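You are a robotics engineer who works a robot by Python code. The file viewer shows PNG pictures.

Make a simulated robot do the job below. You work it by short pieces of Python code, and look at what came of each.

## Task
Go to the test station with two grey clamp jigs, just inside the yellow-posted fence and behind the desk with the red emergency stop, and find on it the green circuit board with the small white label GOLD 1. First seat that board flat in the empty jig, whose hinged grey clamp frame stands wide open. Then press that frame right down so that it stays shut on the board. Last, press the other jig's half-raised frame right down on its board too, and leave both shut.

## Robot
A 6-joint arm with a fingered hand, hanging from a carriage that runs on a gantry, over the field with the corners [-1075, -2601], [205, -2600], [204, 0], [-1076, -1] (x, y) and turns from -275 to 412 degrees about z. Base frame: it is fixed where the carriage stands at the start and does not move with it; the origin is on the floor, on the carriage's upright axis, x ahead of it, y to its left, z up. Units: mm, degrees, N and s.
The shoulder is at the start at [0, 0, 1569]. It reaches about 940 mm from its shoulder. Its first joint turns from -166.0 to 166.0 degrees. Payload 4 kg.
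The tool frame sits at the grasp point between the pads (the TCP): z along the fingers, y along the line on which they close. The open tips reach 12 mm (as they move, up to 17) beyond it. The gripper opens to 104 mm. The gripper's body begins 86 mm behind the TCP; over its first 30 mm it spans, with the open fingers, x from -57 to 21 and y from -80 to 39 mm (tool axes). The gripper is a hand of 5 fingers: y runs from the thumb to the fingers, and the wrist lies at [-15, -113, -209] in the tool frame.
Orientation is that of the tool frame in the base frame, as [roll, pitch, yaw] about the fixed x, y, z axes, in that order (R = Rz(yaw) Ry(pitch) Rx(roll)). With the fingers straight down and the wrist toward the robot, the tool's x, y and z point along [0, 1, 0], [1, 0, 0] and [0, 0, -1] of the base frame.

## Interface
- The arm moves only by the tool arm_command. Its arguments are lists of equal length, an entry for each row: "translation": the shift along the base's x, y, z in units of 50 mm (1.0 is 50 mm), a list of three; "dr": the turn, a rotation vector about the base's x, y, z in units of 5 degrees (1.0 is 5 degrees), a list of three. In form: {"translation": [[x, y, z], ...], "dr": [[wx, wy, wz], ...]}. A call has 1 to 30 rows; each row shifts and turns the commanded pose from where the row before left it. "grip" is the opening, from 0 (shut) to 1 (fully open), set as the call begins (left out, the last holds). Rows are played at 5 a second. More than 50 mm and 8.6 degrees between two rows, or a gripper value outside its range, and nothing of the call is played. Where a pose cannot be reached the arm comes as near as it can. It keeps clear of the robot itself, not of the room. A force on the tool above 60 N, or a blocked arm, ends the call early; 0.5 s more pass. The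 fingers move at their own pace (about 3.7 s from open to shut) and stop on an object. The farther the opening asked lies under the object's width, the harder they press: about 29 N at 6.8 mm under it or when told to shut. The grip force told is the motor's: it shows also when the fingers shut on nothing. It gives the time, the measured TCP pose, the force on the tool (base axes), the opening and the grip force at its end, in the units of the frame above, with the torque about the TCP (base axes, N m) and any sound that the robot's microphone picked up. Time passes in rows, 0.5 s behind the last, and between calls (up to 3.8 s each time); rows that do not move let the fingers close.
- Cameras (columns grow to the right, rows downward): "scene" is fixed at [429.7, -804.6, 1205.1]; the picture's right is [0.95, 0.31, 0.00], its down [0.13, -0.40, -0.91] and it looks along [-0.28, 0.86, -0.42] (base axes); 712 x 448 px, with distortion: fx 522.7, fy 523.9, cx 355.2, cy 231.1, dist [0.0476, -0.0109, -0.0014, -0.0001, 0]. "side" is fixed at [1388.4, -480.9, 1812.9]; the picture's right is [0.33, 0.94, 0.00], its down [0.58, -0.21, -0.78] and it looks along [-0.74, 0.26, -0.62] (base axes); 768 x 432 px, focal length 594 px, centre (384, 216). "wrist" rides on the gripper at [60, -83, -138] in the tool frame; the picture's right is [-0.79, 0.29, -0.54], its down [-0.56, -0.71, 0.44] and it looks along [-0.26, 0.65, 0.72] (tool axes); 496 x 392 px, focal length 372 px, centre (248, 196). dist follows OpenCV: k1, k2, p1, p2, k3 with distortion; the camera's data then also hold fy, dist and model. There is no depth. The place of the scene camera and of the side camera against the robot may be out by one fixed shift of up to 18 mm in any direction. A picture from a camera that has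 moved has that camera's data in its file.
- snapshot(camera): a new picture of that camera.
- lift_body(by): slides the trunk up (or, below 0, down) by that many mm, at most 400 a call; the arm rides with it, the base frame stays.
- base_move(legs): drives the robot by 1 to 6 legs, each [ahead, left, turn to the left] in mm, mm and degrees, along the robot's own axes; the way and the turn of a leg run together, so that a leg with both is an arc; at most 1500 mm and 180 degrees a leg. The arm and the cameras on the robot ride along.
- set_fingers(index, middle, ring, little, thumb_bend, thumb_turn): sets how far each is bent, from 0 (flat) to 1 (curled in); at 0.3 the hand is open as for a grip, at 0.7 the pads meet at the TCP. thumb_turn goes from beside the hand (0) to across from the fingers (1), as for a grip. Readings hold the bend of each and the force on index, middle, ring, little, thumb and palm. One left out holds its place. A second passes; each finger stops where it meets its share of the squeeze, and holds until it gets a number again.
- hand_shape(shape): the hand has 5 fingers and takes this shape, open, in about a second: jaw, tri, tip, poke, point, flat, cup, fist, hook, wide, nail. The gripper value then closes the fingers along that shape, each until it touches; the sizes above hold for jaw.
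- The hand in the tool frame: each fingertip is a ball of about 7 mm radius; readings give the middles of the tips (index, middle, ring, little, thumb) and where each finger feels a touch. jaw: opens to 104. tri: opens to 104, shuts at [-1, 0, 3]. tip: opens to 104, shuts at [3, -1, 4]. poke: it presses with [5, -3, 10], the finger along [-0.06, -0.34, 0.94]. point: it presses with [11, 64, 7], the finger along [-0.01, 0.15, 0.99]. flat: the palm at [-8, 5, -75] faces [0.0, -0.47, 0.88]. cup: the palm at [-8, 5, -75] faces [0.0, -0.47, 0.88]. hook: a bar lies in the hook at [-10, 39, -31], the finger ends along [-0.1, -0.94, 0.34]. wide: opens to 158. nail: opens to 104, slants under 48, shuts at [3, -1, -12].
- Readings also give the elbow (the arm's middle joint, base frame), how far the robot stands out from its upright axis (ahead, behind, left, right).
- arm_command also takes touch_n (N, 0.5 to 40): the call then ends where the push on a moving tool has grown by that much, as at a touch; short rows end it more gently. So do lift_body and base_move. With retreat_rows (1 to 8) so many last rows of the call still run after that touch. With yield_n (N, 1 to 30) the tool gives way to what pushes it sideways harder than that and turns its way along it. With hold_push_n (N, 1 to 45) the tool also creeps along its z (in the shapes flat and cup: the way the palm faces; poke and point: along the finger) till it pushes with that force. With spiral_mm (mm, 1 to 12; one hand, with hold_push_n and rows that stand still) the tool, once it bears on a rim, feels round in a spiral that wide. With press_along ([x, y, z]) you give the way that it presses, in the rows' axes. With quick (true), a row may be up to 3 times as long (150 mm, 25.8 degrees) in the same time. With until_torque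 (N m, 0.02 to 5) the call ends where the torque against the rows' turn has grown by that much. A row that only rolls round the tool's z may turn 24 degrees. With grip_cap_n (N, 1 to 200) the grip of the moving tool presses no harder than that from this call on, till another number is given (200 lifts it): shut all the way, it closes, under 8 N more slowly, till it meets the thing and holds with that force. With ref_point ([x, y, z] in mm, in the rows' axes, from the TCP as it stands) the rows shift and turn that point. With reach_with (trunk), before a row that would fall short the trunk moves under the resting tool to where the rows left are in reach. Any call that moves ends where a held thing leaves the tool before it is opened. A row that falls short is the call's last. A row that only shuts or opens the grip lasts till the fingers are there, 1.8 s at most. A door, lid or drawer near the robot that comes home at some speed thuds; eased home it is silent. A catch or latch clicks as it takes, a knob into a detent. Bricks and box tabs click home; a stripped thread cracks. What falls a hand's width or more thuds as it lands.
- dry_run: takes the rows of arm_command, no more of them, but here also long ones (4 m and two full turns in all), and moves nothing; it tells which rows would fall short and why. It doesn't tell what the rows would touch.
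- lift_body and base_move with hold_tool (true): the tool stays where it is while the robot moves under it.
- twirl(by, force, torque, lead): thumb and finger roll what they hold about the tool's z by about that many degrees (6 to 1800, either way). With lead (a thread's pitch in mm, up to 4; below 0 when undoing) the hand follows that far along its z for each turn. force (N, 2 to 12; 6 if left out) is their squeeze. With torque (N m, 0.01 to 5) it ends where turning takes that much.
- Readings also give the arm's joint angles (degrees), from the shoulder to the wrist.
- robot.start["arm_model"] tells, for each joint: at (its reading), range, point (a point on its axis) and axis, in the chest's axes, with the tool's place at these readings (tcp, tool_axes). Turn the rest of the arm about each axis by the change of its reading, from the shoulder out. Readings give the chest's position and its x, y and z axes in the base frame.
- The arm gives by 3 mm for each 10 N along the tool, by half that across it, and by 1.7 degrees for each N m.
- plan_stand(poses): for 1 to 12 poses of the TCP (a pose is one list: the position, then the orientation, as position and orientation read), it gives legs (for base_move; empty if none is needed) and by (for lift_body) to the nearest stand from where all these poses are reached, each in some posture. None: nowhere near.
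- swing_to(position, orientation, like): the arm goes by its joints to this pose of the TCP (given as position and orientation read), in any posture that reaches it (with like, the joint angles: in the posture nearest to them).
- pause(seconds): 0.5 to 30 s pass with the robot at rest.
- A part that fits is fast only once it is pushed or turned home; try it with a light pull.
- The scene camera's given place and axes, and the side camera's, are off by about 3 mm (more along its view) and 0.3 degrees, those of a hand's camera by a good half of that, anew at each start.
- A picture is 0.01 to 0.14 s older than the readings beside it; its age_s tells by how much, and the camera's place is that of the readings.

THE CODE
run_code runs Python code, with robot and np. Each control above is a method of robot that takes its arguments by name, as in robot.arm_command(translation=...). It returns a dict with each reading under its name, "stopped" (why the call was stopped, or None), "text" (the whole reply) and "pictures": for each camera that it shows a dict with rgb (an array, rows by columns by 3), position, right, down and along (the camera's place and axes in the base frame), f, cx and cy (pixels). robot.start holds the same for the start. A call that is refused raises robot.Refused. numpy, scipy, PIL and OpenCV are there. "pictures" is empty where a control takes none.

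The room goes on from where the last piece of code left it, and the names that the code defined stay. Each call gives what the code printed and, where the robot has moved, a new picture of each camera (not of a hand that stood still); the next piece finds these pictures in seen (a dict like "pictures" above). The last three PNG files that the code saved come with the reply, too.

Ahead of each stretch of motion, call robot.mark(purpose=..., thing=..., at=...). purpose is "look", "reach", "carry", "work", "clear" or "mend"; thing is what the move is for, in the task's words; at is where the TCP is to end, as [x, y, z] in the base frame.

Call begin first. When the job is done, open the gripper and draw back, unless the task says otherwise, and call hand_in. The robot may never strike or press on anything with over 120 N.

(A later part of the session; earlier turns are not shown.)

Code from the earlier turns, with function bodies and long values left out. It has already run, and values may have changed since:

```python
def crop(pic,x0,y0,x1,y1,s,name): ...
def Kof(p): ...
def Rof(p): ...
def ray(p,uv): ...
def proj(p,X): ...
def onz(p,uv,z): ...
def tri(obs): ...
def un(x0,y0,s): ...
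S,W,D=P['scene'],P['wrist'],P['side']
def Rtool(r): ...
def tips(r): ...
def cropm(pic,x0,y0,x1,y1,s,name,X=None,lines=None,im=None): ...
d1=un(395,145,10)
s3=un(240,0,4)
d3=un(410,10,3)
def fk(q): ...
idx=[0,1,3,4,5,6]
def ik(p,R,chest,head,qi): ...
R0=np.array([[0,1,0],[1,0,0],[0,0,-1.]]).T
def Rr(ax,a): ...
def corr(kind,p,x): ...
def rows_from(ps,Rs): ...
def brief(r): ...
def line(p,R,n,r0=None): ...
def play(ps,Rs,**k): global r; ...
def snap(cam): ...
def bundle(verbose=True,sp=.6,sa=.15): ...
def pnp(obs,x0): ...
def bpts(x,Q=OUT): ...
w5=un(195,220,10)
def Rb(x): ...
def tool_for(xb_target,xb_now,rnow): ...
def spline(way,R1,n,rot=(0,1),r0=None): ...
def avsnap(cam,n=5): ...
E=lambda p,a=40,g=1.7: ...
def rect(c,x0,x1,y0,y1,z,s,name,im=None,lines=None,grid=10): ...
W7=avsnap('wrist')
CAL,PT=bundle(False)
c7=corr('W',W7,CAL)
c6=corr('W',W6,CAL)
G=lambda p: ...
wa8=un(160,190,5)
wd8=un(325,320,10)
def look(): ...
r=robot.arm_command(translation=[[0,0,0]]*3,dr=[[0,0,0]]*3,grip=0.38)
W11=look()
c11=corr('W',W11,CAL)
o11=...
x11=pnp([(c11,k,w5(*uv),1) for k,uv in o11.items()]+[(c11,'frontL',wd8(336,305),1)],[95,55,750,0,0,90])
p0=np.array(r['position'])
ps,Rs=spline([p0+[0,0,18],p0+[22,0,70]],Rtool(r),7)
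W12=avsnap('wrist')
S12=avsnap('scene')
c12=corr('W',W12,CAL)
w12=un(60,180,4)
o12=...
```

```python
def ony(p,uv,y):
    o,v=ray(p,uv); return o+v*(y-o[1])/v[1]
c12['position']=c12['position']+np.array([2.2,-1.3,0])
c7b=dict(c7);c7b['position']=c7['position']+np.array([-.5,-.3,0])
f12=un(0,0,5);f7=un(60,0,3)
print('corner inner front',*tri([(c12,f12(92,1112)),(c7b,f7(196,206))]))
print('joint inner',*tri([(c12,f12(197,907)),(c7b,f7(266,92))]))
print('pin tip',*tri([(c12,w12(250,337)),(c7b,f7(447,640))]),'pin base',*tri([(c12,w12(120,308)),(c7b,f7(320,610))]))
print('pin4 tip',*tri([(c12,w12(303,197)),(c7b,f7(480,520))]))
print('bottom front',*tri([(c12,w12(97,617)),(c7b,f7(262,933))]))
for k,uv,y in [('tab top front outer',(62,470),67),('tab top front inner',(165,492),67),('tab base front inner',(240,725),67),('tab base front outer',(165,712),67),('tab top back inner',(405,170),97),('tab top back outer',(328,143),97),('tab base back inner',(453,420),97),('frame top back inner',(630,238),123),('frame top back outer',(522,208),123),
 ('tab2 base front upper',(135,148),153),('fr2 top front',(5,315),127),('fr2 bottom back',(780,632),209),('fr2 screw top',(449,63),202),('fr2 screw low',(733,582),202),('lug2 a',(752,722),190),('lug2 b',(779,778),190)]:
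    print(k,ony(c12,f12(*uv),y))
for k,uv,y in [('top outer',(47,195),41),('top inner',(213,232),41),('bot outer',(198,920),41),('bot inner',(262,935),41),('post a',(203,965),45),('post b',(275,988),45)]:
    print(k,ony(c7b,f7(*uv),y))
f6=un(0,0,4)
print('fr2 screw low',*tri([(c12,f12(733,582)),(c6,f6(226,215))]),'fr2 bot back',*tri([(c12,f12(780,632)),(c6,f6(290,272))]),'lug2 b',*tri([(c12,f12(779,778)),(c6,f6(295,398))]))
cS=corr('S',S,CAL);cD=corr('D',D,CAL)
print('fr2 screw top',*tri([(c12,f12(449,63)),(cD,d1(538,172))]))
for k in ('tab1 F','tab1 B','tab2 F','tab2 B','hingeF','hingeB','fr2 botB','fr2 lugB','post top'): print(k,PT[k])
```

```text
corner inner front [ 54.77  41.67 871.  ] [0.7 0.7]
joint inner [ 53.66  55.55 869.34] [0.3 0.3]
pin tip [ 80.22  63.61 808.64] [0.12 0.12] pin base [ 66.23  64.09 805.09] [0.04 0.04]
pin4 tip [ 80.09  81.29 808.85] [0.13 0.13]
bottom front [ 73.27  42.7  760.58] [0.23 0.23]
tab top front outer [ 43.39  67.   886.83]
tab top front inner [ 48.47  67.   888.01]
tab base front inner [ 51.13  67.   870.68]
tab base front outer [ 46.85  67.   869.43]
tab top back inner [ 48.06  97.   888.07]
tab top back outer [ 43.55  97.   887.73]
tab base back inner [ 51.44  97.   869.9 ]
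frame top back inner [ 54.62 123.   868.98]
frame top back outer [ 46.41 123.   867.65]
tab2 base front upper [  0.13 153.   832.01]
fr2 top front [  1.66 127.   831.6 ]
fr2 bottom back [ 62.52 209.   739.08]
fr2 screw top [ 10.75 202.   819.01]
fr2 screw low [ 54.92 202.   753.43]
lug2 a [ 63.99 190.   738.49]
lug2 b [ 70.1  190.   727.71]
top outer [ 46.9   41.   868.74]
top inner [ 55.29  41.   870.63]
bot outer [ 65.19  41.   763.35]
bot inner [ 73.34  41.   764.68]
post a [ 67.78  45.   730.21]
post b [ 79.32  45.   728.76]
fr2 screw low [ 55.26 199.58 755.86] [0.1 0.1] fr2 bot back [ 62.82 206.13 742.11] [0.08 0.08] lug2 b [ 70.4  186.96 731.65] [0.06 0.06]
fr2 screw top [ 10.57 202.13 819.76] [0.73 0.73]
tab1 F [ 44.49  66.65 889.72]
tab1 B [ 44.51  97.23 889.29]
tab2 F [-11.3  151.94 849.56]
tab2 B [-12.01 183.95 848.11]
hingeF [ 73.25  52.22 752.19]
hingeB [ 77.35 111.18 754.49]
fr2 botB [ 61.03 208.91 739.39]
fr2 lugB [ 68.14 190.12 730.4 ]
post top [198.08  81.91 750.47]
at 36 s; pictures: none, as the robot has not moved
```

```python
H1=np.array([73.5,82,753.3]);H2=np.array([62.7,167,730.])
def ball1(a,u=127,n=14):
    a=np.radians(a);return H1+u*np.array([np.cos(a),0,np.sin(a)])+n*np.array([-np.sin(a),0,np.cos(a)])
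def ball2(a,u=126,n=14):
    a=np.radians(a);return H2+u*np.array([-np.cos(a),0,np.sin(a)])+n*np.array([np.sin(a),0,np.cos(a)])
def Rp(lean,yaw=90,pitch=12): return Rr('y',lean)@Rr('z',yaw-90)@Rr('x',pitch)@Rr('z',90)@R0
bt=np.array([5.4,-.6,3.4])
print(Rp(-15).T)
for lift in (0,70):
  for yaw in (80,90,100):
    ch=np.array(r['chest position'])+[0,0,lift];q=np.array(r['joint angles']);print('lift',lift,'yaw',yaw)
    seq=[(np.array([125,75,885]),Rtool(r)),(np.array([70,80,912]),Rp(-2,(80+yaw)/2,6)),(ball1(104),Rp(-14,yaw)),(ball1(60),Rp(-10,yaw)),(ball1(30),Rp(-5,yaw)),(ball1(0),Rp(0,yaw)),(np.array([110,120,830]),Rp(8,yaw)),(ball2(58),Rp(14,yaw)),(ball2(30),Rp(8,yaw)),(ball2(-3),Rp(2,yaw))]
    for b,R_ in seq:
        p_=b-R_@bt;q,e,pp,sv=ik(p_,R_,ch,0,q);print('  ',b.round(),q[idx].round(),round(e,1),round(sv,2),'elbow',pp[3].round(),'cam',(p_+R_@[61,-84,-140]).round())
```

```text
[[-0.97  0.   -0.26]
 [-0.05  0.98  0.2 ]
 [ 0.25  0.21 -0.94]]
lift 0 yaw 80
   [125  75 885] [-60. -16. 120. -52. -64.  39.] 0.0 0.46 elbow [  78. -326. 1057.] cam [  87.    2. 1040.]
   [ 70  80 912] [-122.  -17.  125.   64.  -58.  -27.] 0.0 0.5 elbow [ 149. -328. 1058.] cam [  -6.   -7. 1043.]
   [ 29.  82. 873.] [-143.  -12.  109.   80.  -39.  -27.] 0.0 1.2 elbow [ 142. -292. 1053.] cam [-72. -18. 974.]
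   [125.  82. 870.] [-113.  -24.  117.   43.  -41.  -16.] 0.0 0.7 elbow [ 156. -375. 1070.] cam [ 31. -18. 978.]
   [176.  82. 829.] [-79. -24. 111.   3. -36.  -6.] 0.0 0.68 elbow [  87. -388. 1072.] cam [ 92. -18. 945.]
   [200.  82. 767.] [-61. -20.  97. -16. -28.  -5.] 0.0 0.86 elbow [  65. -350. 1063.] cam [126. -18. 890.]
   [110 120 830] [-85. -19. 107.  -2. -40.  11.] 0.0 0.79 elbow [ 102. -357. 1062.] cam [ 54.  20. 962.]
   [  8. 167. 844.] [-107.  -11.  103.   15.  -44.   18.] 0.0 0.9 elbow [ 121. -303. 1053.] cam [-34.  67. 981.]
   [-39. 167. 805.] [-123.   -6.   91.   34.  -38.   14.] 0.0 1.15 elbow [ 111. -269. 1051.] cam [-96.  67. 937.]
   [-64. 167. 737.] [-131.    2.   70.   40.  -28.   18.] 0.0 1.43 elbow [  80. -232. 1054.] cam [-134.   67.  863.]
lift 0 yaw 90
   [125  75 885] [-60. -16. 120. -52. -64.  39.] 0.0 0.46 elbow [  78. -326. 1057.] cam [  87.    2. 1040.]
   [ 70  80 912] [-116.  -19.  126.   48.  -60.  -21.] 0.0 0.42 elbow [ 149. -348. 1062.] cam [   1.  -13. 1044.]
   [ 29.  82. 873.] [-137.  -16.  114.   65.  -43.  -27.] 0.0 0.91 elbow [ 162. -317. 1058.] cam [-54. -29. 979.]
   [125.  82. 870.] [-95. -26. 119.  14. -44. -14.] 0.0 0.57 elbow [ 122. -396. 1074.] cam [ 49. -29. 982.]
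   [176.  82. 829.] [-62. -23. 110. -23. -38.  -8.] 0.0 0.74 elbow [  59. -365. 1068.] cam [110. -29. 947.]
   [200.  82. 767.] [-49. -17.  94. -35. -31. -10.] 0.0 1.01 elbow [  63. -324. 1059.] cam [145. -29. 890.]
   [110 120 830] [-71. -18. 106. -25. -38.   9.] 0.0 0.87 elbow [  85. -343. 1060.] cam [ 72.   9. 959.]
   [  8. 167. 844.] [-96. -12. 102.  -6. -40.  18.] 0.0 0.93 elbow [ 115. -309. 1054.] cam [-16.  56. 977.]
   [-39. 167. 805.] [-115.   -8.   93.   17.  -36.   13.] 0.0 1.09 elbow [ 118. -284. 1052.] cam [-77.  56. 935.]
   [-64. 167. 737.] [-124.   -2.   74.   27.  -26.   13.] 0.0 1.35 elbow [  96. -247. 1052.] cam [-115.   56.  862.]
lift 0 yaw 100
   [125  75 885] [-60. -16. 120. -52. -64.  39.] 0.0 0.46 elbow [  78. -326. 1057.] cam [  87.    2. 1040.]
   [ 70  80 912] [-107.  -21.  127.   27.  -61.  -13.] 0.0 0.37 elbow [ 140. -366. 1065.] cam [  10.  -18. 1044.]
   [ 29.  82. 873.] [-126.  -20.  117.   43.  -47.  -25.] 0.0 0.69 elbow [ 167. -345. 1064.] cam [-35. -37. 984.]
   [125.  82. 870.] [-76. -24. 119. -17. -47. -11.] 0.0 0.58 elbow [  81. -385. 1071.] cam [ 69. -37. 985.]
   [176.  82. 829.] [-50. -19. 107. -45. -41.  -8.] 0.0 0.89 elbow [  57. -333. 1061.] cam [130. -37. 948.]
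   [200.  82. 767.] [-42. -12.  90. -51. -34. -13.] 0.0 1.22 elbow [  78. -297. 1054.] cam [165. -37. 890.]
   [110 120 830] [-61. -14. 102. -45. -38.   8.] 0.0 1.05 elbow [  83. -317. 1056.] cam [ 92.   1. 957.]
   [  8. 167. 844.] [-86. -10. 100. -25. -37.  17.] 0.0 1.04 elbow [ 108. -300. 1053.] cam [  3.  48. 972.]
   [-39. 167. 805.] [-105.   -9.   93.   -2.  -33.   10.] 0.0 1.09 elbow [ 116. -289. 1052.] cam [-57.  48. 932.]
   [-64. 167. 737.] [-116.   -4.   76.   12.  -24.    7.] 0.0 1.29 elbow [ 105. -256. 1052.] cam [-95.  48. 861.]
lift 70 yaw 80
   [125  75 885] [-66. -18. 108. -31. -53.  20.] 0.0 0.74 elbow [  78. -342. 1130.] cam [  87.    2. 1040.]
   [ 70  80 912] [-117.  -20.  113.   41.  -49.   -6.] 0.0 0.7 elbow [ 154. -352. 1133.] cam [  -6.   -7. 1043.]
   [ 29.  82. 873.] [-142.  -12.   95.   68.  -35.   -9.] 0.0 1.29 elbow [ 145. -295. 1124.] cam [-72. -18. 974.]
   [125.  82. 870.] [-110.  -23.  103.   35.  -31.   -6.] 0.0 0.81 elbow [ 149. -371. 1138.] cam [ 31. -18. 978.]
   [176.  82. 829.] [-78. -21.  96.   2. -24.  -6.] 0.0 0.79 elbow [  90. -369. 1136.] cam [ 92. -18. 945.]
   [200.  82. 767.] [-62. -15.  79. -14. -16.  -8.] 0.0 0.92 elbow [  81. -323. 1127.] cam [126. -18. 890.]
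   [110 120 830] [-85. -17.  93.  -2. -28.  10.] 0.0 0.94 elbow [ 104. -340. 1128.] cam [ 54.  20. 962.]
   [  8. 167. 844.] [-106.   -9.   88.   12.  -31.   22.] 0.0 1.12 elbow [ 117. -291. 1122.] cam [-34.  67. 981.]
   [-39. 167. 805.] [-122.   -3.   75.   29.  -27.   22.] 0.0 1.33 elbow [ 101. -252. 1122.] cam [-96.  67. 937.]
   [-64. 167. 737.] [-130.    9.   45.   35.  -14.   29.] 0.0 1.03 elbow [  48. -193. 1134.] cam [-134.   67.  863.]
lift 70 yaw 90
   [125  75 885] [-66. -18. 108. -31. -53.  20.] 0.0 0.74 elbow [  78. -342. 1130.] cam [  87.    2. 1040.]
   [ 70  80 912] [-110.  -22.  114.   29.  -49.   -5.] 0.0 0.66 elbow [ 147. -365. 1136.] cam [   1.  -13. 1044.]
   [ 29.  82. 873.] [-135.  -17.  100.   52.  -36.  -11.] 0.0 1.04 elbow [ 162. -321. 1129.] cam [-54. -29. 979.]
   [125.  82. 870.] [-94. -24. 105.  11. -32. -11.] 0.0 0.72 elbow [ 118. -387. 1140.] cam [ 49. -29. 982.]
   [176.  82. 829.] [-63. -20.  95. -19. -27. -13.] 0.0 0.86 elbow [  69. -352. 1133.] cam [110. -29. 947.]
   [200.  82. 767.] [-50. -12.  76. -31. -19. -17.] 0.0 1.07 elbow [  83. -302. 1124.] cam [145. -29. 890.]
   [110 120 830] [-72. -15.  91. -21. -27.   4.] 0.0 1.02 elbow [  92. -328. 1127.] cam [ 72.   9. 959.]
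   [  8. 167. 844.] [-97. -10.  88.  -5. -28.  17.] 0.0 1.13 elbow [ 114. -294. 1122.] cam [-16.  56. 977.]
   [-39. 167. 805.] [-114.   -5.   77.   14.  -23.   16.] 0.0 1.26 elbow [ 109. -264. 1121.] cam [-77.  56. 935.]
   [-64. 167. 737.] [-123.    5.   51.   24.  -11.   20.] 0.0 1.22 elbow [  71. -208. 1128.] cam [-115.   56.  862.]
lift 70 yaw 100
   [125  75 885] [-66. -18. 108. -31. -53.  20.] 0.0 0.74 elbow [  78. -342. 1130.] cam [  87.    2. 1040.]
   [ 70  80 912] [-103.  -22.  115.   16.  -49.   -4.] 0.0 0.63 elbow [ 135. -374. 1137.] cam [  10.  -18. 1044.]
   [ 29.  82. 873.] [-123.  -20.  104.   33.  -37.  -14.] 0.0 0.86 elbow [ 161. -347. 1133.] cam [-35. -37. 984.]
   [125.  82. 870.] [-77. -23. 106. -13. -35. -15.] 0.0 0.75 elbow [  86. -377. 1138.] cam [ 69. -37. 985.]
   [176.  82. 829.] [-52. -17.  93. -37. -31. -18.] 0.0 1.02 elbow [  67. -325. 1128.] cam [130. -37. 948.]
   [200.  82. 767.] [-43.  -8.  71. -44. -24. -24.] 0.0 1.23 elbow [  99. -279. 1122.] cam [165. -37. 890.]
   [110 120 830] [-62. -12.  87. -38. -28.  -2.] 0.0 1.17 elbow [  91. -305. 1124.] cam [ 92.   1. 957.]
   [  8. 167. 844.] [-87.  -8.  85. -21. -25.  11.] 0.0 1.2 elbow [ 110. -285. 1122.] cam [  3.  48. 972.]
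   [-39. 167. 805.] [-105.   -5.   77.   -1.  -20.   10.] 0.0 1.24 elbow [ 110. -266. 1121.] cam [-57.  48. 932.]
   [-64. 167. 737.] [-116.    3.   54.   11.   -9.   10.] 0.0 1.32 elbow [  85. -215. 1126.] cam [-95.  48. 861.]
at 36 s; pictures: none, as the robot has not moved
```

```python
robot.mark(purpose='reach',thing='open clamp frame of the jig with board GOLD 1',at=(ball1(104)-Rp(-14,97)@bt).round().tolist())
r=robot.lift_body(by=72);brief(r)
r=robot.hand_shape(shape='poke');print(r['text']);print(tips(r))
```

```text
stopped None | t 37.2 pos [130.2, 73.6, 887.9] ori [-177.8, -11.8, 169.9] F [-0.3, 0.9, 0.3] w 41.1 gf 0.0 ff [0.0, 0.1, 0.0, 0.0, 0.1, 0.0]
t: 38.9
position: [130.2, 73.4, 888.3]
orientation: [-177.8, -11.6, 169.9]
contact_force: [-0.3, 0.2, -0.6]
wrist_torque: [-0.02, -0.03, 0.0]
grip_width: 0.0
grip_force: 0.0
shape: poke
bend: [0.71, 0.91, 0.92, 0.93, 1.0, 0.88]
finger forces: [0.0, 0.1, 0.0, 0.1, 0.0, 0.0]
fingertips: [[4.4, -1.4, 2.9], [-10.7, -4.4, -44.4], [-25.9, -8.2, -49.7], [-41.9, -10.7, -56.3], [14.9, -0.4, -35.5]]
joint angles: [-66.1, -18.4, 0.0, 108.4, -30.2, -53.4, 20.0]
elbow: [76.4, -341.0, 1130.3]
trunk travel left (down, up): [-452.0, 146.0]
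robot x, y, heading: [109.4, -262.7, 0.2]
stands out: [261.0, 99.0, 383.0, 145.0]
chest position: [110.8, -268.0, 1501.8]
chest axes: [[1.0, 0.0, 0.0], [0.0, 1.0, 0.0], [0.0, 0.0, 1.0]]
[[125.13  72.77 886.4 ]
 [148.86  67.34 929.78]
 [163.97  61.   932.05]
 [180.33  55.81 935.39]
 [123.02  75.66 926.06]]
at 39 s; pictures: scene, wrist, side
```

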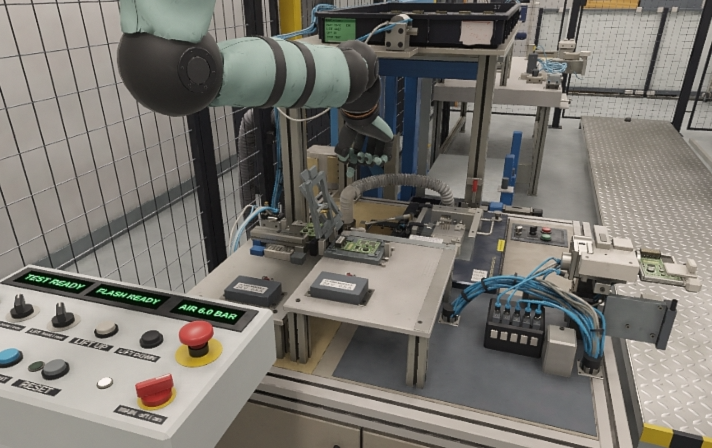

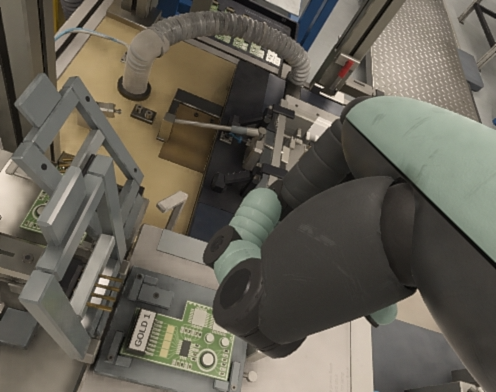

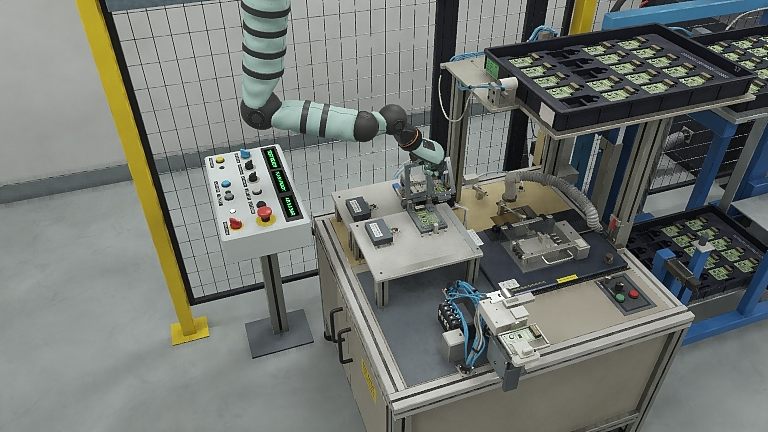

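```python
W13=avsnap('wrist');cropm(W13,95,255,265,392,6,'a.png',im=G(W13))
bt=np.array([4.4,-1.4,2.9])
def ballpath(bs,Rs_,r0=None):
    r0=r0 or r
    return [np.array(r0['position'])]+[b-R_@bt for b,R_ in zip(bs,Rs_)],[Rtool(r0)]+list(Rs_)
Ra=Rp(-14,97)
fake=dict(r);fake['position']=tips(r)[0].tolist()
bs,Rs=spline([(80,79,906),(42,82,907),(27,82,894),ball1(104.5)],Ra,11,rot=(0,.75),r0=fake)
ps,Rs=ballpath(bs[1:],Rs[1:])
print([ (p_+R_@np.array([-10,28,-12]))[[0,2]].round().tolist() for p_,R_ in zip(ps,Rs)])
tr,dr=rows_from(ps,Rs);d=robot.dry_run(translation=tr,dr=dr)['text'];print(d)
assert 'every row is in reach' in d
play(ps,Rs);print(tips(r)[0])
assert r['stopped'] is None and np.linalg.norm(r['contact_force'])<3
robot.mark(purpose='work',thing='clamp frame of the jig with board GOLD 1',at=(ball1(0)-Rp(0,92)@bt).round().tolist())
R1=lambda a:Rp(-14*a/104,92+5*a/104)
A=[102,99,95,90,84,77,70,63,56,50]
ps,Rs=ballpath([ball1(a) for a in A],[R1(a) for a in A])
play(ps,Rs);print(tips(r)[0],r.get('touch'));print(r['text'][-200:])
cropm(avsnap('scene'),290,130,420,280,6,'b.png')
```

```text
[[147.0, 897.0], [140.0, 902.0], [130.0, 909.0], [117.0, 916.0], [102.0, 922.0], [85.0, 925.0], [67.0, 928.0], [50.0, 929.0], [36.0, 922.0], [33.0, 912.0], [33.0, 903.0], [34.0, 896.0]]
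every row is in reach
fingertips at the last pose, as now bent (base frame): [[27.0, 82.0, 873.0], [32.0, 71.0, 922.0], [47.0, 68.0, 930.0], [62.0, 67.0, 939.0], [9.0, 74.0, 908.0]]
stopped None | t 41.5 pos [31.6, 84.1, 876.0] ori [169.7, 13.8, -172.4] F [0.6, -0.2, -0.1] w 0.0 gf 0.1 ff [0.1, 0.1, 0.1, 0.1, 0.0, 0.1]
[ 27.44  84.22 871.77]
stopped None | t 43.9 pos [148.0, 80.6, 865.1] ori [168.4, 6.9, -175.6] F [0.0, 1.1, 0.2] w 0.0 gf 0.0 ff [0.0, 0.0, 0.0, 0.1, 0.0, 0.0]
[143.37  80.99 861.41] None
 146.0]
robot x, y, heading: [109.4, -262.7, 0.2]
stands out: [261.0, 96.0, 387.0, 175.0]
chest position: [110.8, -268.0, 1501.8]
chest axes: [[1.0, 0.0, 0.0], [0.0, 1.0, -0.0001], [0.0, 0.0001, 1.0]]
at 44 s; pictures: scene, wrist, side, a.png, b.png
```

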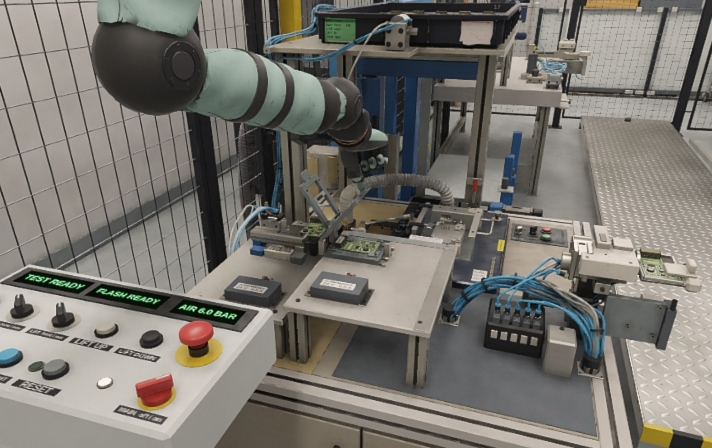

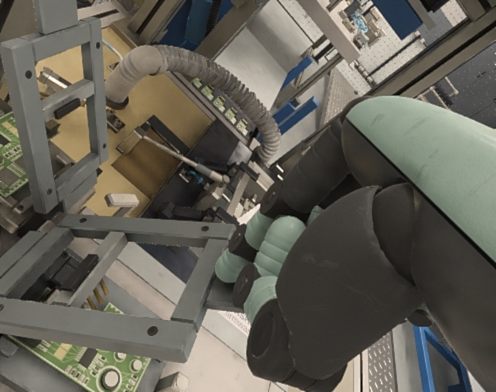

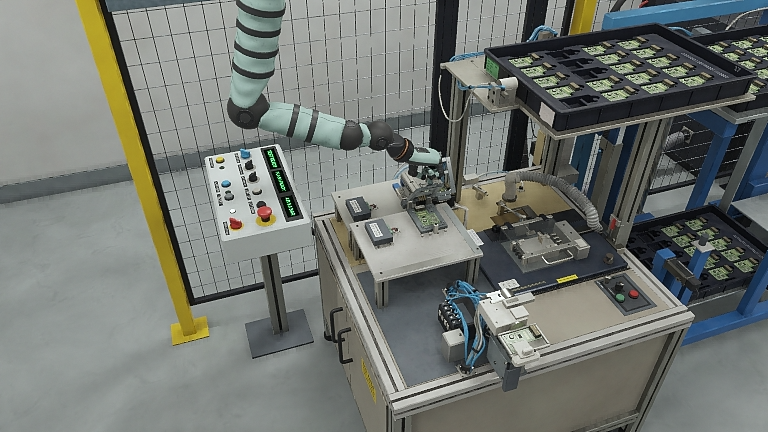

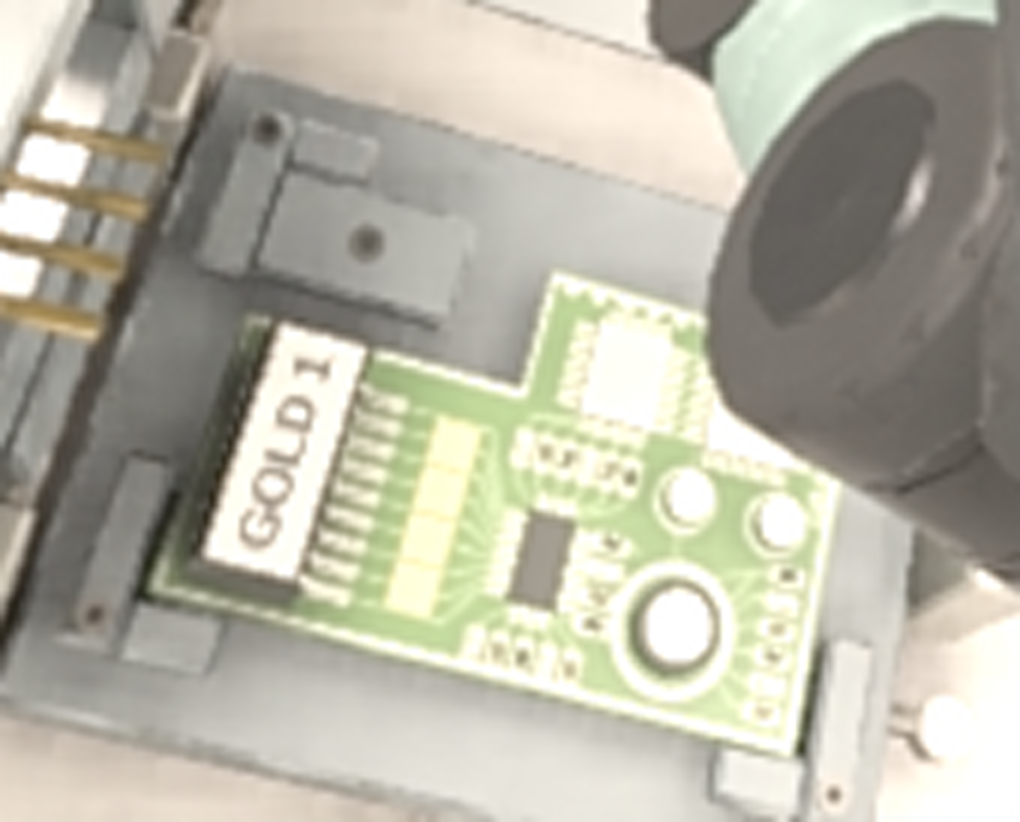

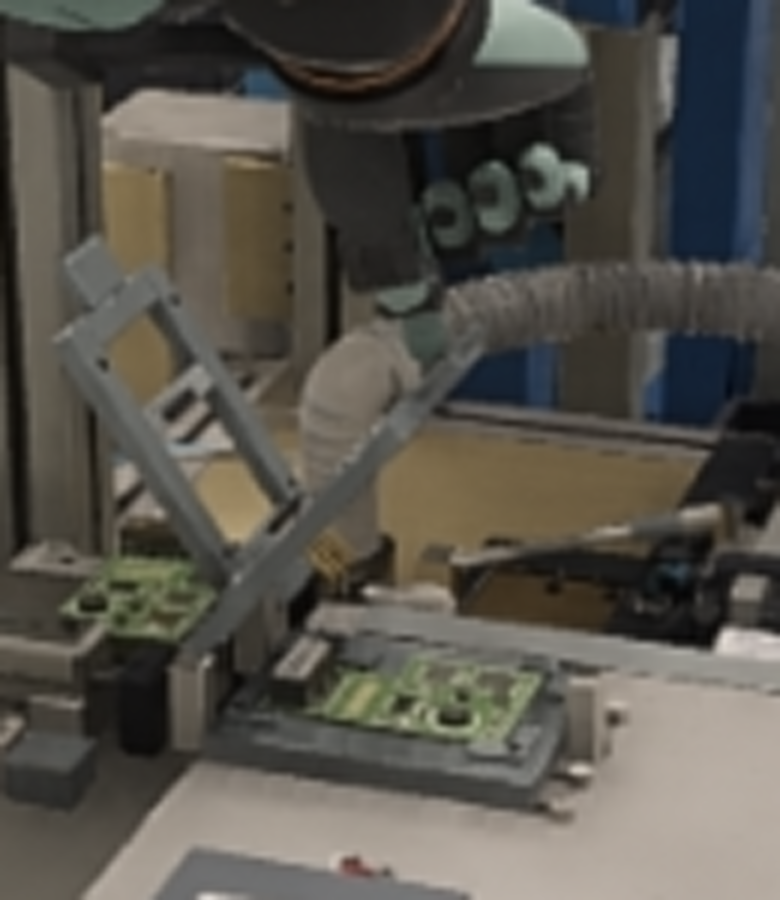

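```python
r14=r;W14=avsnap('wrist')
A=[46,40,33,26,20,15,11]
ps,Rs=ballpath([ball1(a,126) for a in A],[R1(a) for a in A])
play(ps,Rs);print(tips(r)[0],r.get('touch'))
assert r['stopped'] is None and np.linalg.norm(r['contact_force'])<12
A=[9,7,5.5,4,3,2,1,0,-.7,-1.4,-2.1,-2.8,-3.5]
ps,Rs=ballpath([ball1(a,126) for a in A],[R1(max(a,0)) for a in A])
play(ps,Rs,touch_n=16);print(tips(r)[0]);print(r['text'])
r15=r;W15=avsnap('wrist');S15=avsnap('scene')
cropm(S15,315,195,415,275,11,'b.png')
cropm(W15,0,130,300,392,4,'a.png',im=G(W15))
```

```text
stopped None | t 45.7 pos [198.5, 84.8, 795.3] ori [168.4, 1.6, -177.6] F [-0.9, 0.3, 0.6] w 0.0 gf 0.1 ff [0.0, 0.0, 0.0, 0.0, 0.0, 0.0]
[193.56  85.34 792.05] None
stopped None | t 48.7 pos [203.6, 86.1, 767.8] ori [167.3, -0.5, -178.1] F [-1.1, -0.5, 12.9] w 0.0 gf 0.0 ff [12.9, 0.1, 0.0, 0.1, 0.0, 0.0]
[198.74  84.25 765.31]
t: 48.7
position: [203.6, 86.1, 767.8]
orientation: [167.3, -0.5, -178.1]
contact_force: [-1.1, -0.5, 12.9]
wrist_torque: [0.08, 0.16, -0.01]
grip_width: 0.0
grip_force: 0.0
shape: poke
bend: [0.71, 0.93, 0.95, 0.96, 1.0, 1.0]
finger forces: [12.9, 0.1, 0.0, 0.1, 0.0, 0.0]
fingertips: [[4.9, -2.2, 2.1], [-9.7, -3.7, -47.2], [-25.9, -7.5, -55.1], [-42.5, -9.9, -62.2], [6.2, -3.3, -41.6]]
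touch: [[8.8, 1.2, 9.7], -, -, -, -]
joint angles: [-48.8, -10.9, 0.0, 73.2, -33.4, -18.4, -19.2]
elbow: [87.8, -295.2, 1123.3]
joints allow a turn about the tool's z of: [180.0, -160.0]
trunk travel left (down, up): [-452.0, 146.0]
robot x, y, heading: [109.4, -262.7, 0.2]
stands out: [261.0, 103.0, 389.0, 107.0]
chest position: [110.7, -267.7, 1501.9]
chest axes: [[1.0, 0.0, -0.0001], [0.0, 1.0, 0.0003], [0.0001, -0.0003, 1.0]]
heard: click
at 49 s; pictures: scene, wrist, side, b.png, a.png
```

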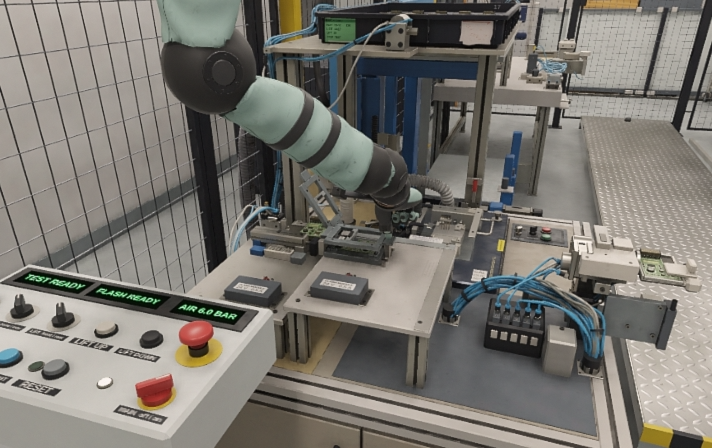

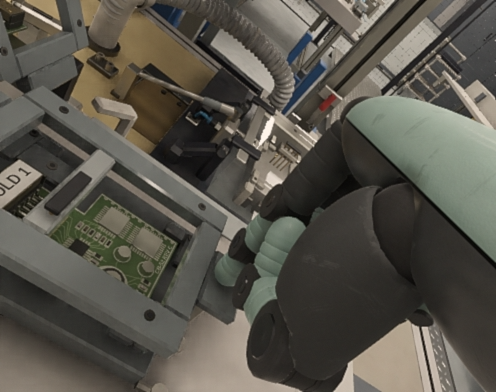

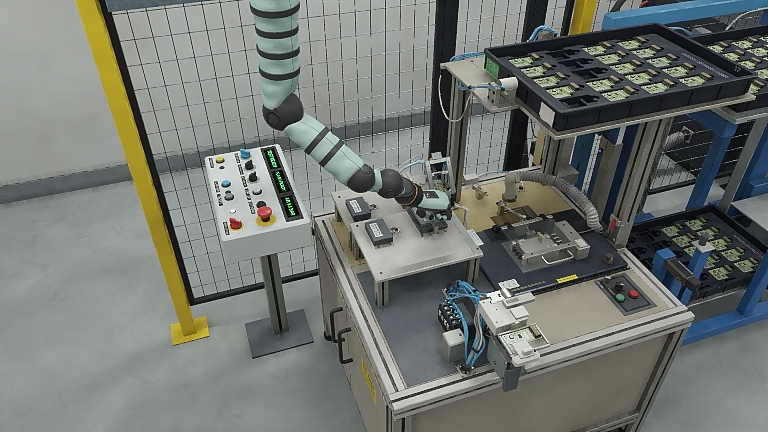

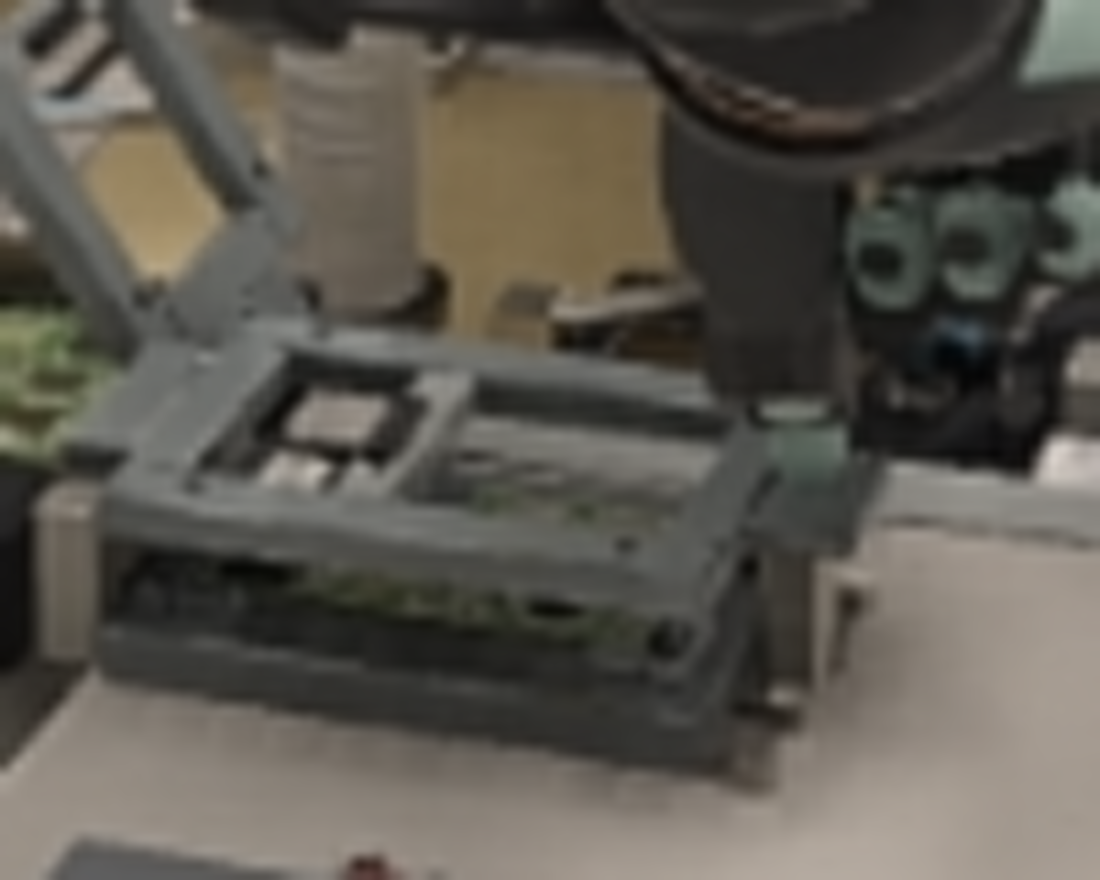

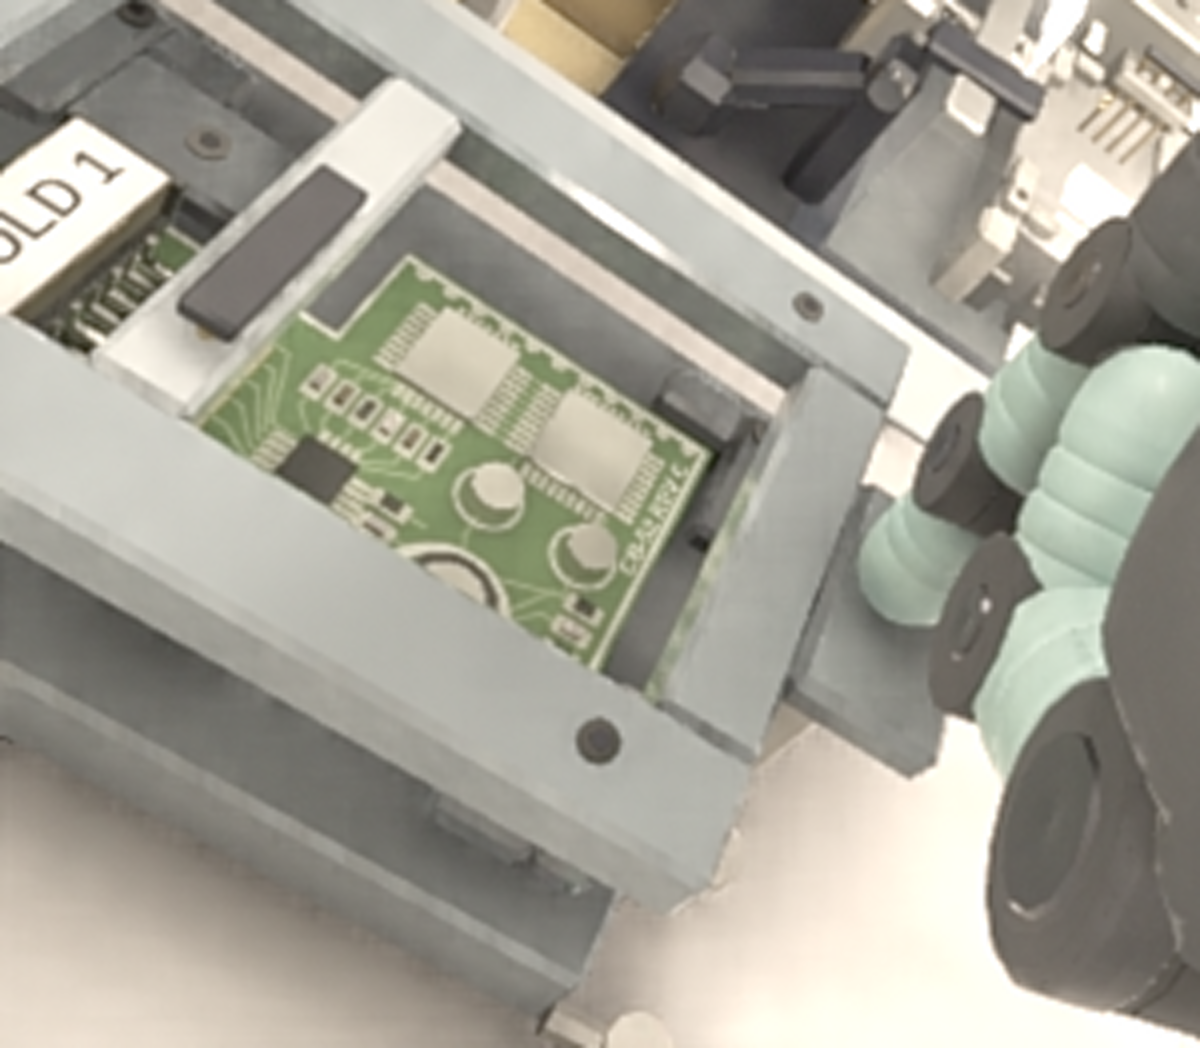

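```python
c13=corr('W',W13,CAL);c14=corr('W',W14,CAL);cS15=corr('S',S15,CAL)
def fr2(a):
    a=np.radians(a);U=np.array([-np.cos(a),0,np.sin(a)]);N=np.array([np.sin(a),0,np.cos(a)])
    return np.array([H2+u*U+6.3*N+[0,y,0] for u,y in [(9,-41),(118.5,-41),(118.5,-15),(137,-15),(137,15),(118.5,15),(118.5,41),(9,41),(9,-41)]])
cropm(cS15,230,140,370,280,7,'a.png',lines=[fr2(55),fr2(0)],im=E(S15,10,1.4))
cropm(c13,0,0,200,260,4,'b.png',lines=[fr2(55),fr2(0)],im=G(W13))
cropm(c7b,0,0,200,260,4,'c.png',lines=[fr2(0)],im=G(W7))
# post: vertical edges seen from both fixed cameras
def vline(a,b):
    (o1,v1),(o2,v2)=a,b
    t=np.linalg.solve(np.array([v1[:2],-v2[:2]]).T,(o2-o1)[:2]);return (o1+v1*t[0])[:2]
print('post front right edge',vline(ray(cS,s3(228,400)),ray(cD,d3(140,400))),'front left',vline(ray(cS,s3(158,400)),ray(cD,d3(112,400))))
print('post foot',onz(cD,d3(140,572),602))
```

```text
post front right edge [-61.06 261.26] front left [-95.96 245.88]
post foot [-62.12 280.25 602.  ]
at 49 s; pictures: a.png, b.png, c.png
```

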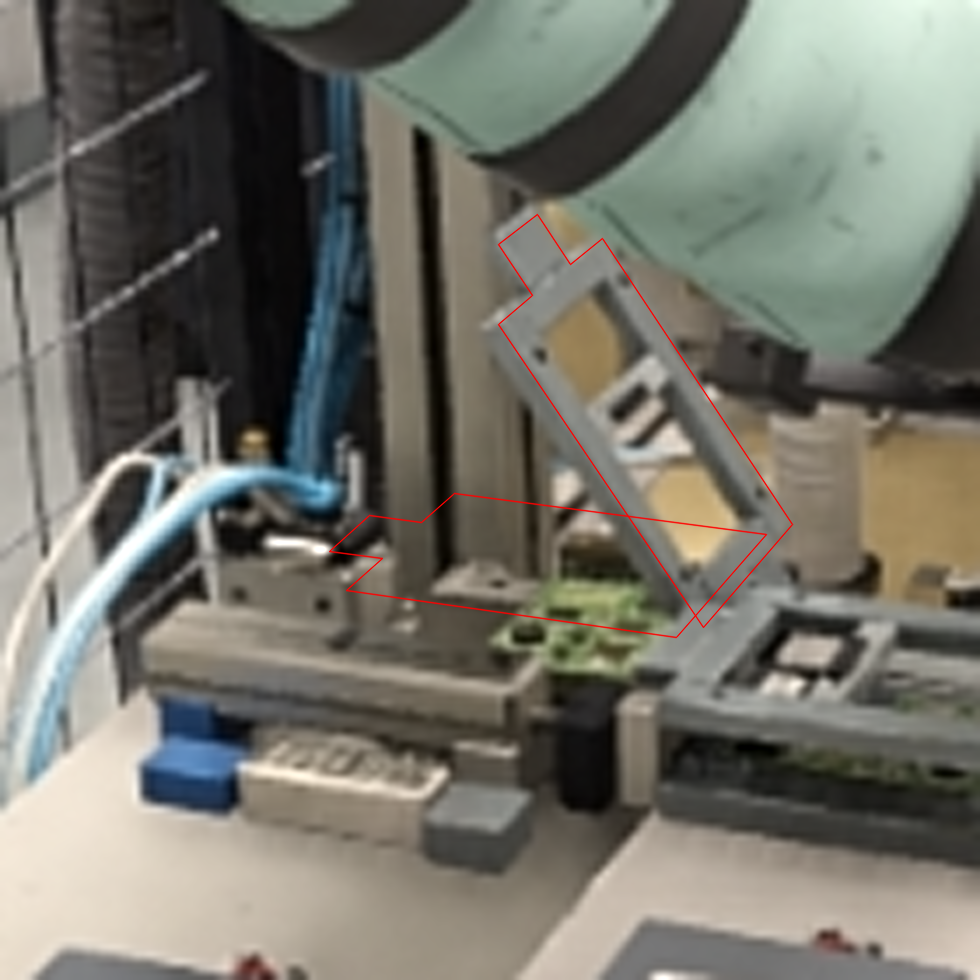

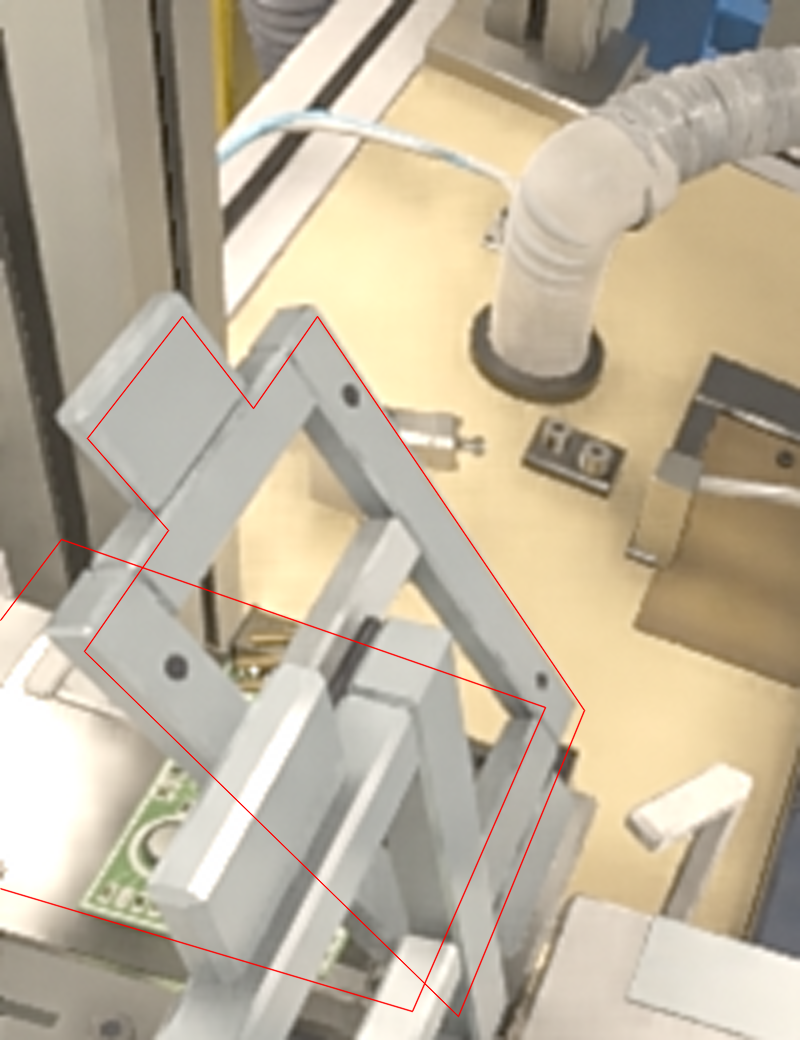

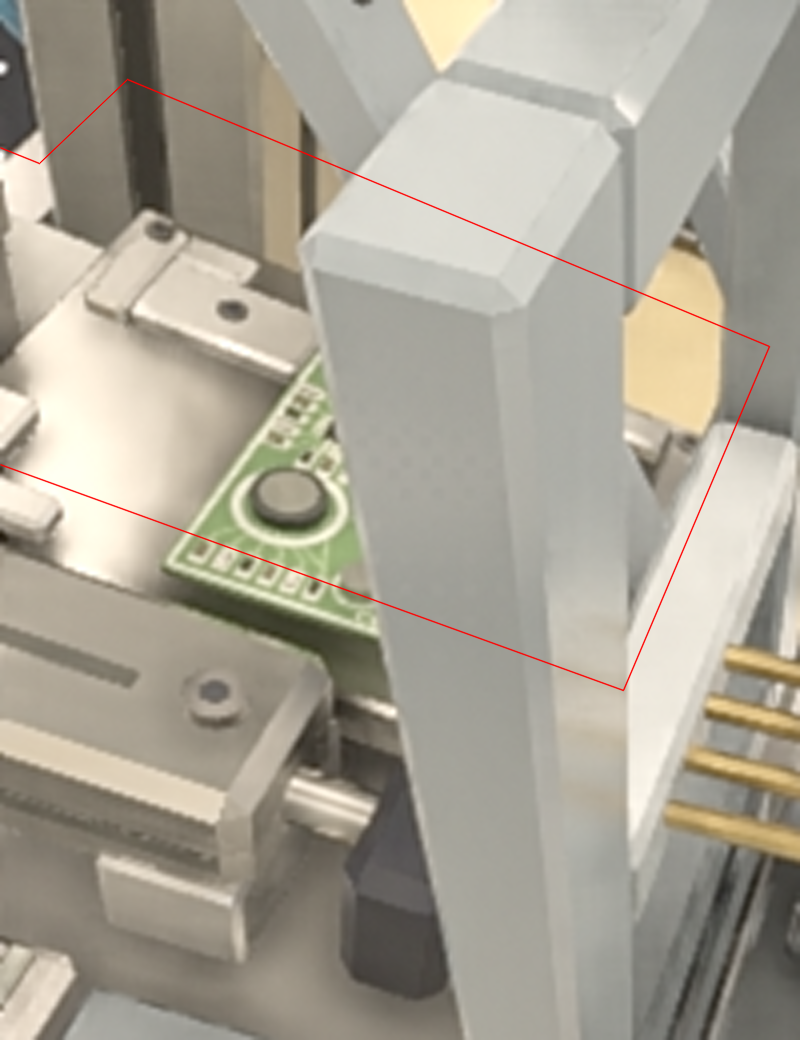

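```python
cropm(W11,0,15,130,215,5,'a.png',im=G(W11))
cropm(W14,0,70,120,250,6,'b.png',im=G(W14))
cropm(S15,265,200,345,255,13,'c.png',im=G(S15))
```

```text
at 49 s; pictures: a.png, b.png, c.png
```

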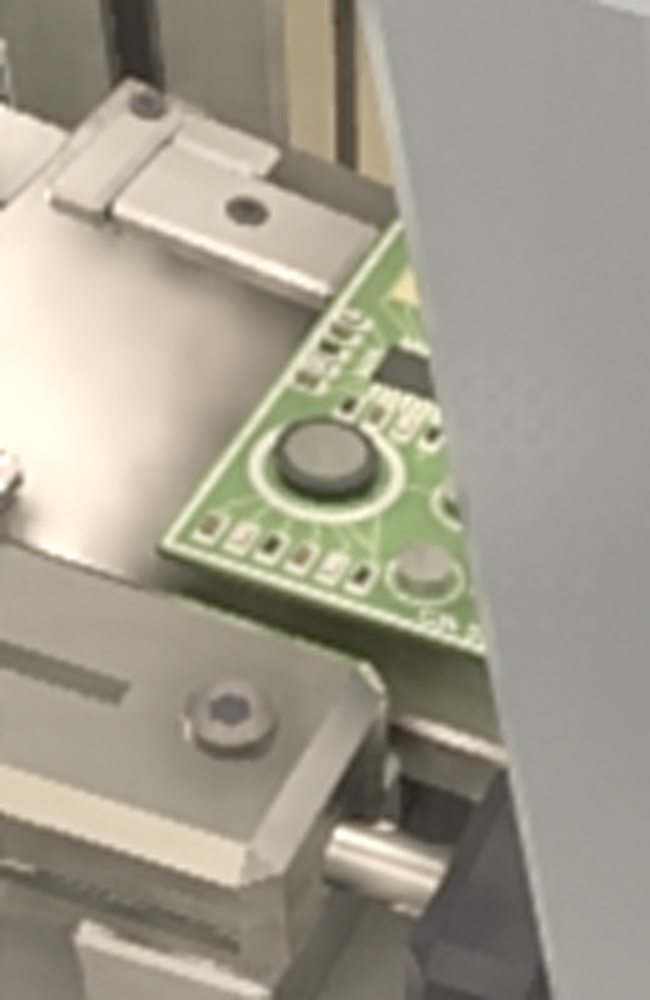

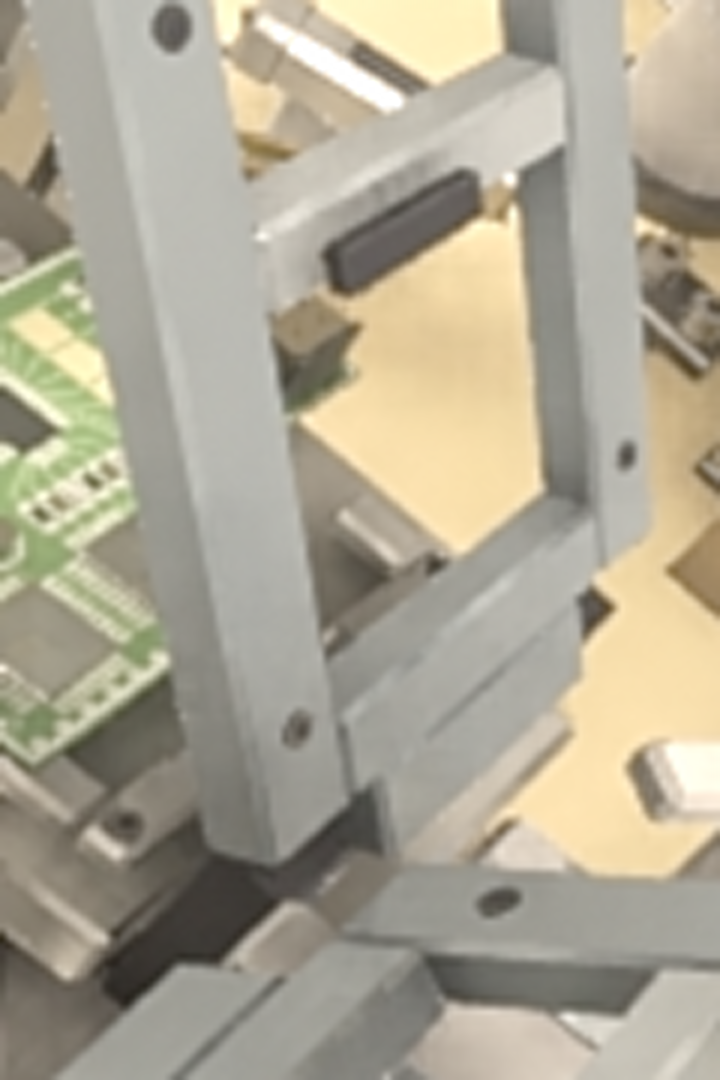

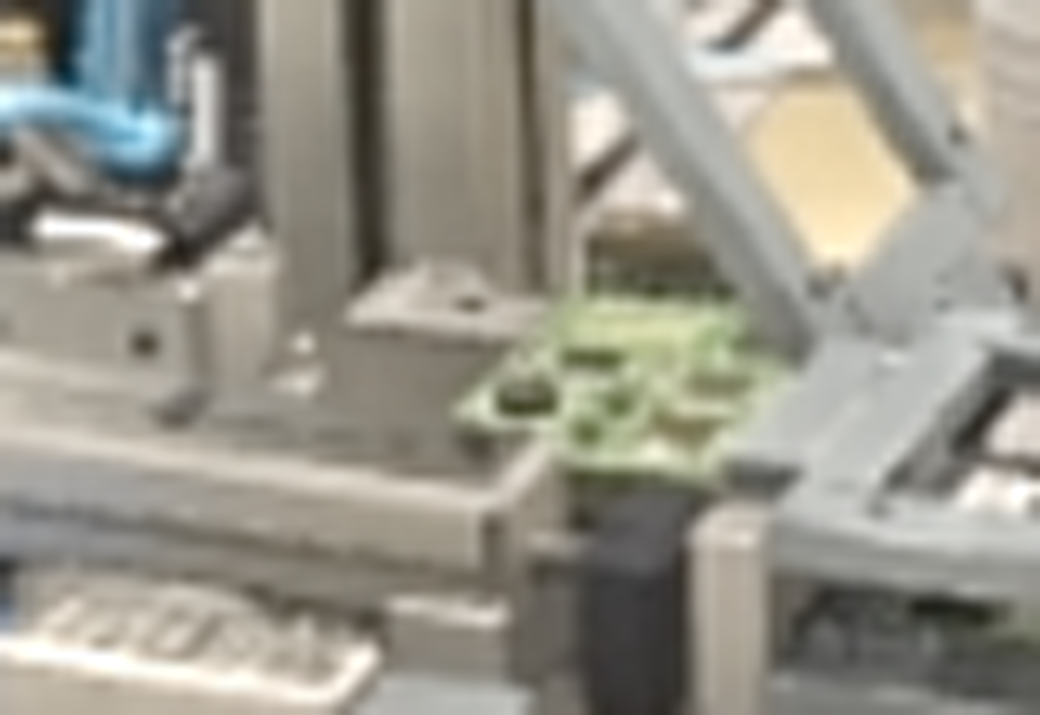

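```python
a11=un(0,15,5);a14=un(0,70,6);a15=un(265,200,13);a13=un(0,0,4)
c11b=dict(c11);c11b['position']=c11['position']+np.array([.2,-.4,0])
print('frontL',*tri([(c11b,a11(160,547)),(c13,a13(83,905)),(cS15,a15(452,412)),(c7b,a13(164,563))]))
print('frontR',*tri([(c14,a14(32,765)),(c12,f12(412,1015)),(cS15,a15(710,472))]))
print('backR',*tri([(c14,a14(357,368)),(c6,f6(70,257))]))
print('conn top backR',*tri([(c14,a14(360,326)),(c6,f6(35,218))]))
print('nest screw back-left',*tri([(c11b,a11(147,103)),(c7b,a13(160,231)),(cS15,a15(445,268))]))
print('nest notch screw',*tri([(c11b,a11(247,210)),(c7b,a13(232,309)),(cS15,a15(468,301))]))
print('nest screw back-right',*tri([(c14,a14(434,564)),(c7b,a13(684,443))]))
```

```text
frontL [-14.   132.29 721.14] [1.62 2.6  2.48 1.36]
frontR [ 33.35 136.65 716.06] [1.4  1.48 0.25]
backR [ 13.37 225.39 710.07] [1.28 1.28]
conn top backR [ 12.56 217.9  724.47] [1.32 1.32]
nest screw back-left [-46.39 199.56 716.3 ] [2.39 1.54 3.86]
nest notch screw [-31.94 188.74 715.62] [0.4  0.85 1.13]
nest screw back-right [ 42.27 212.31 703.63] [1.46 1.46]
at 49 s; pictures: none, as the robot has not moved
```

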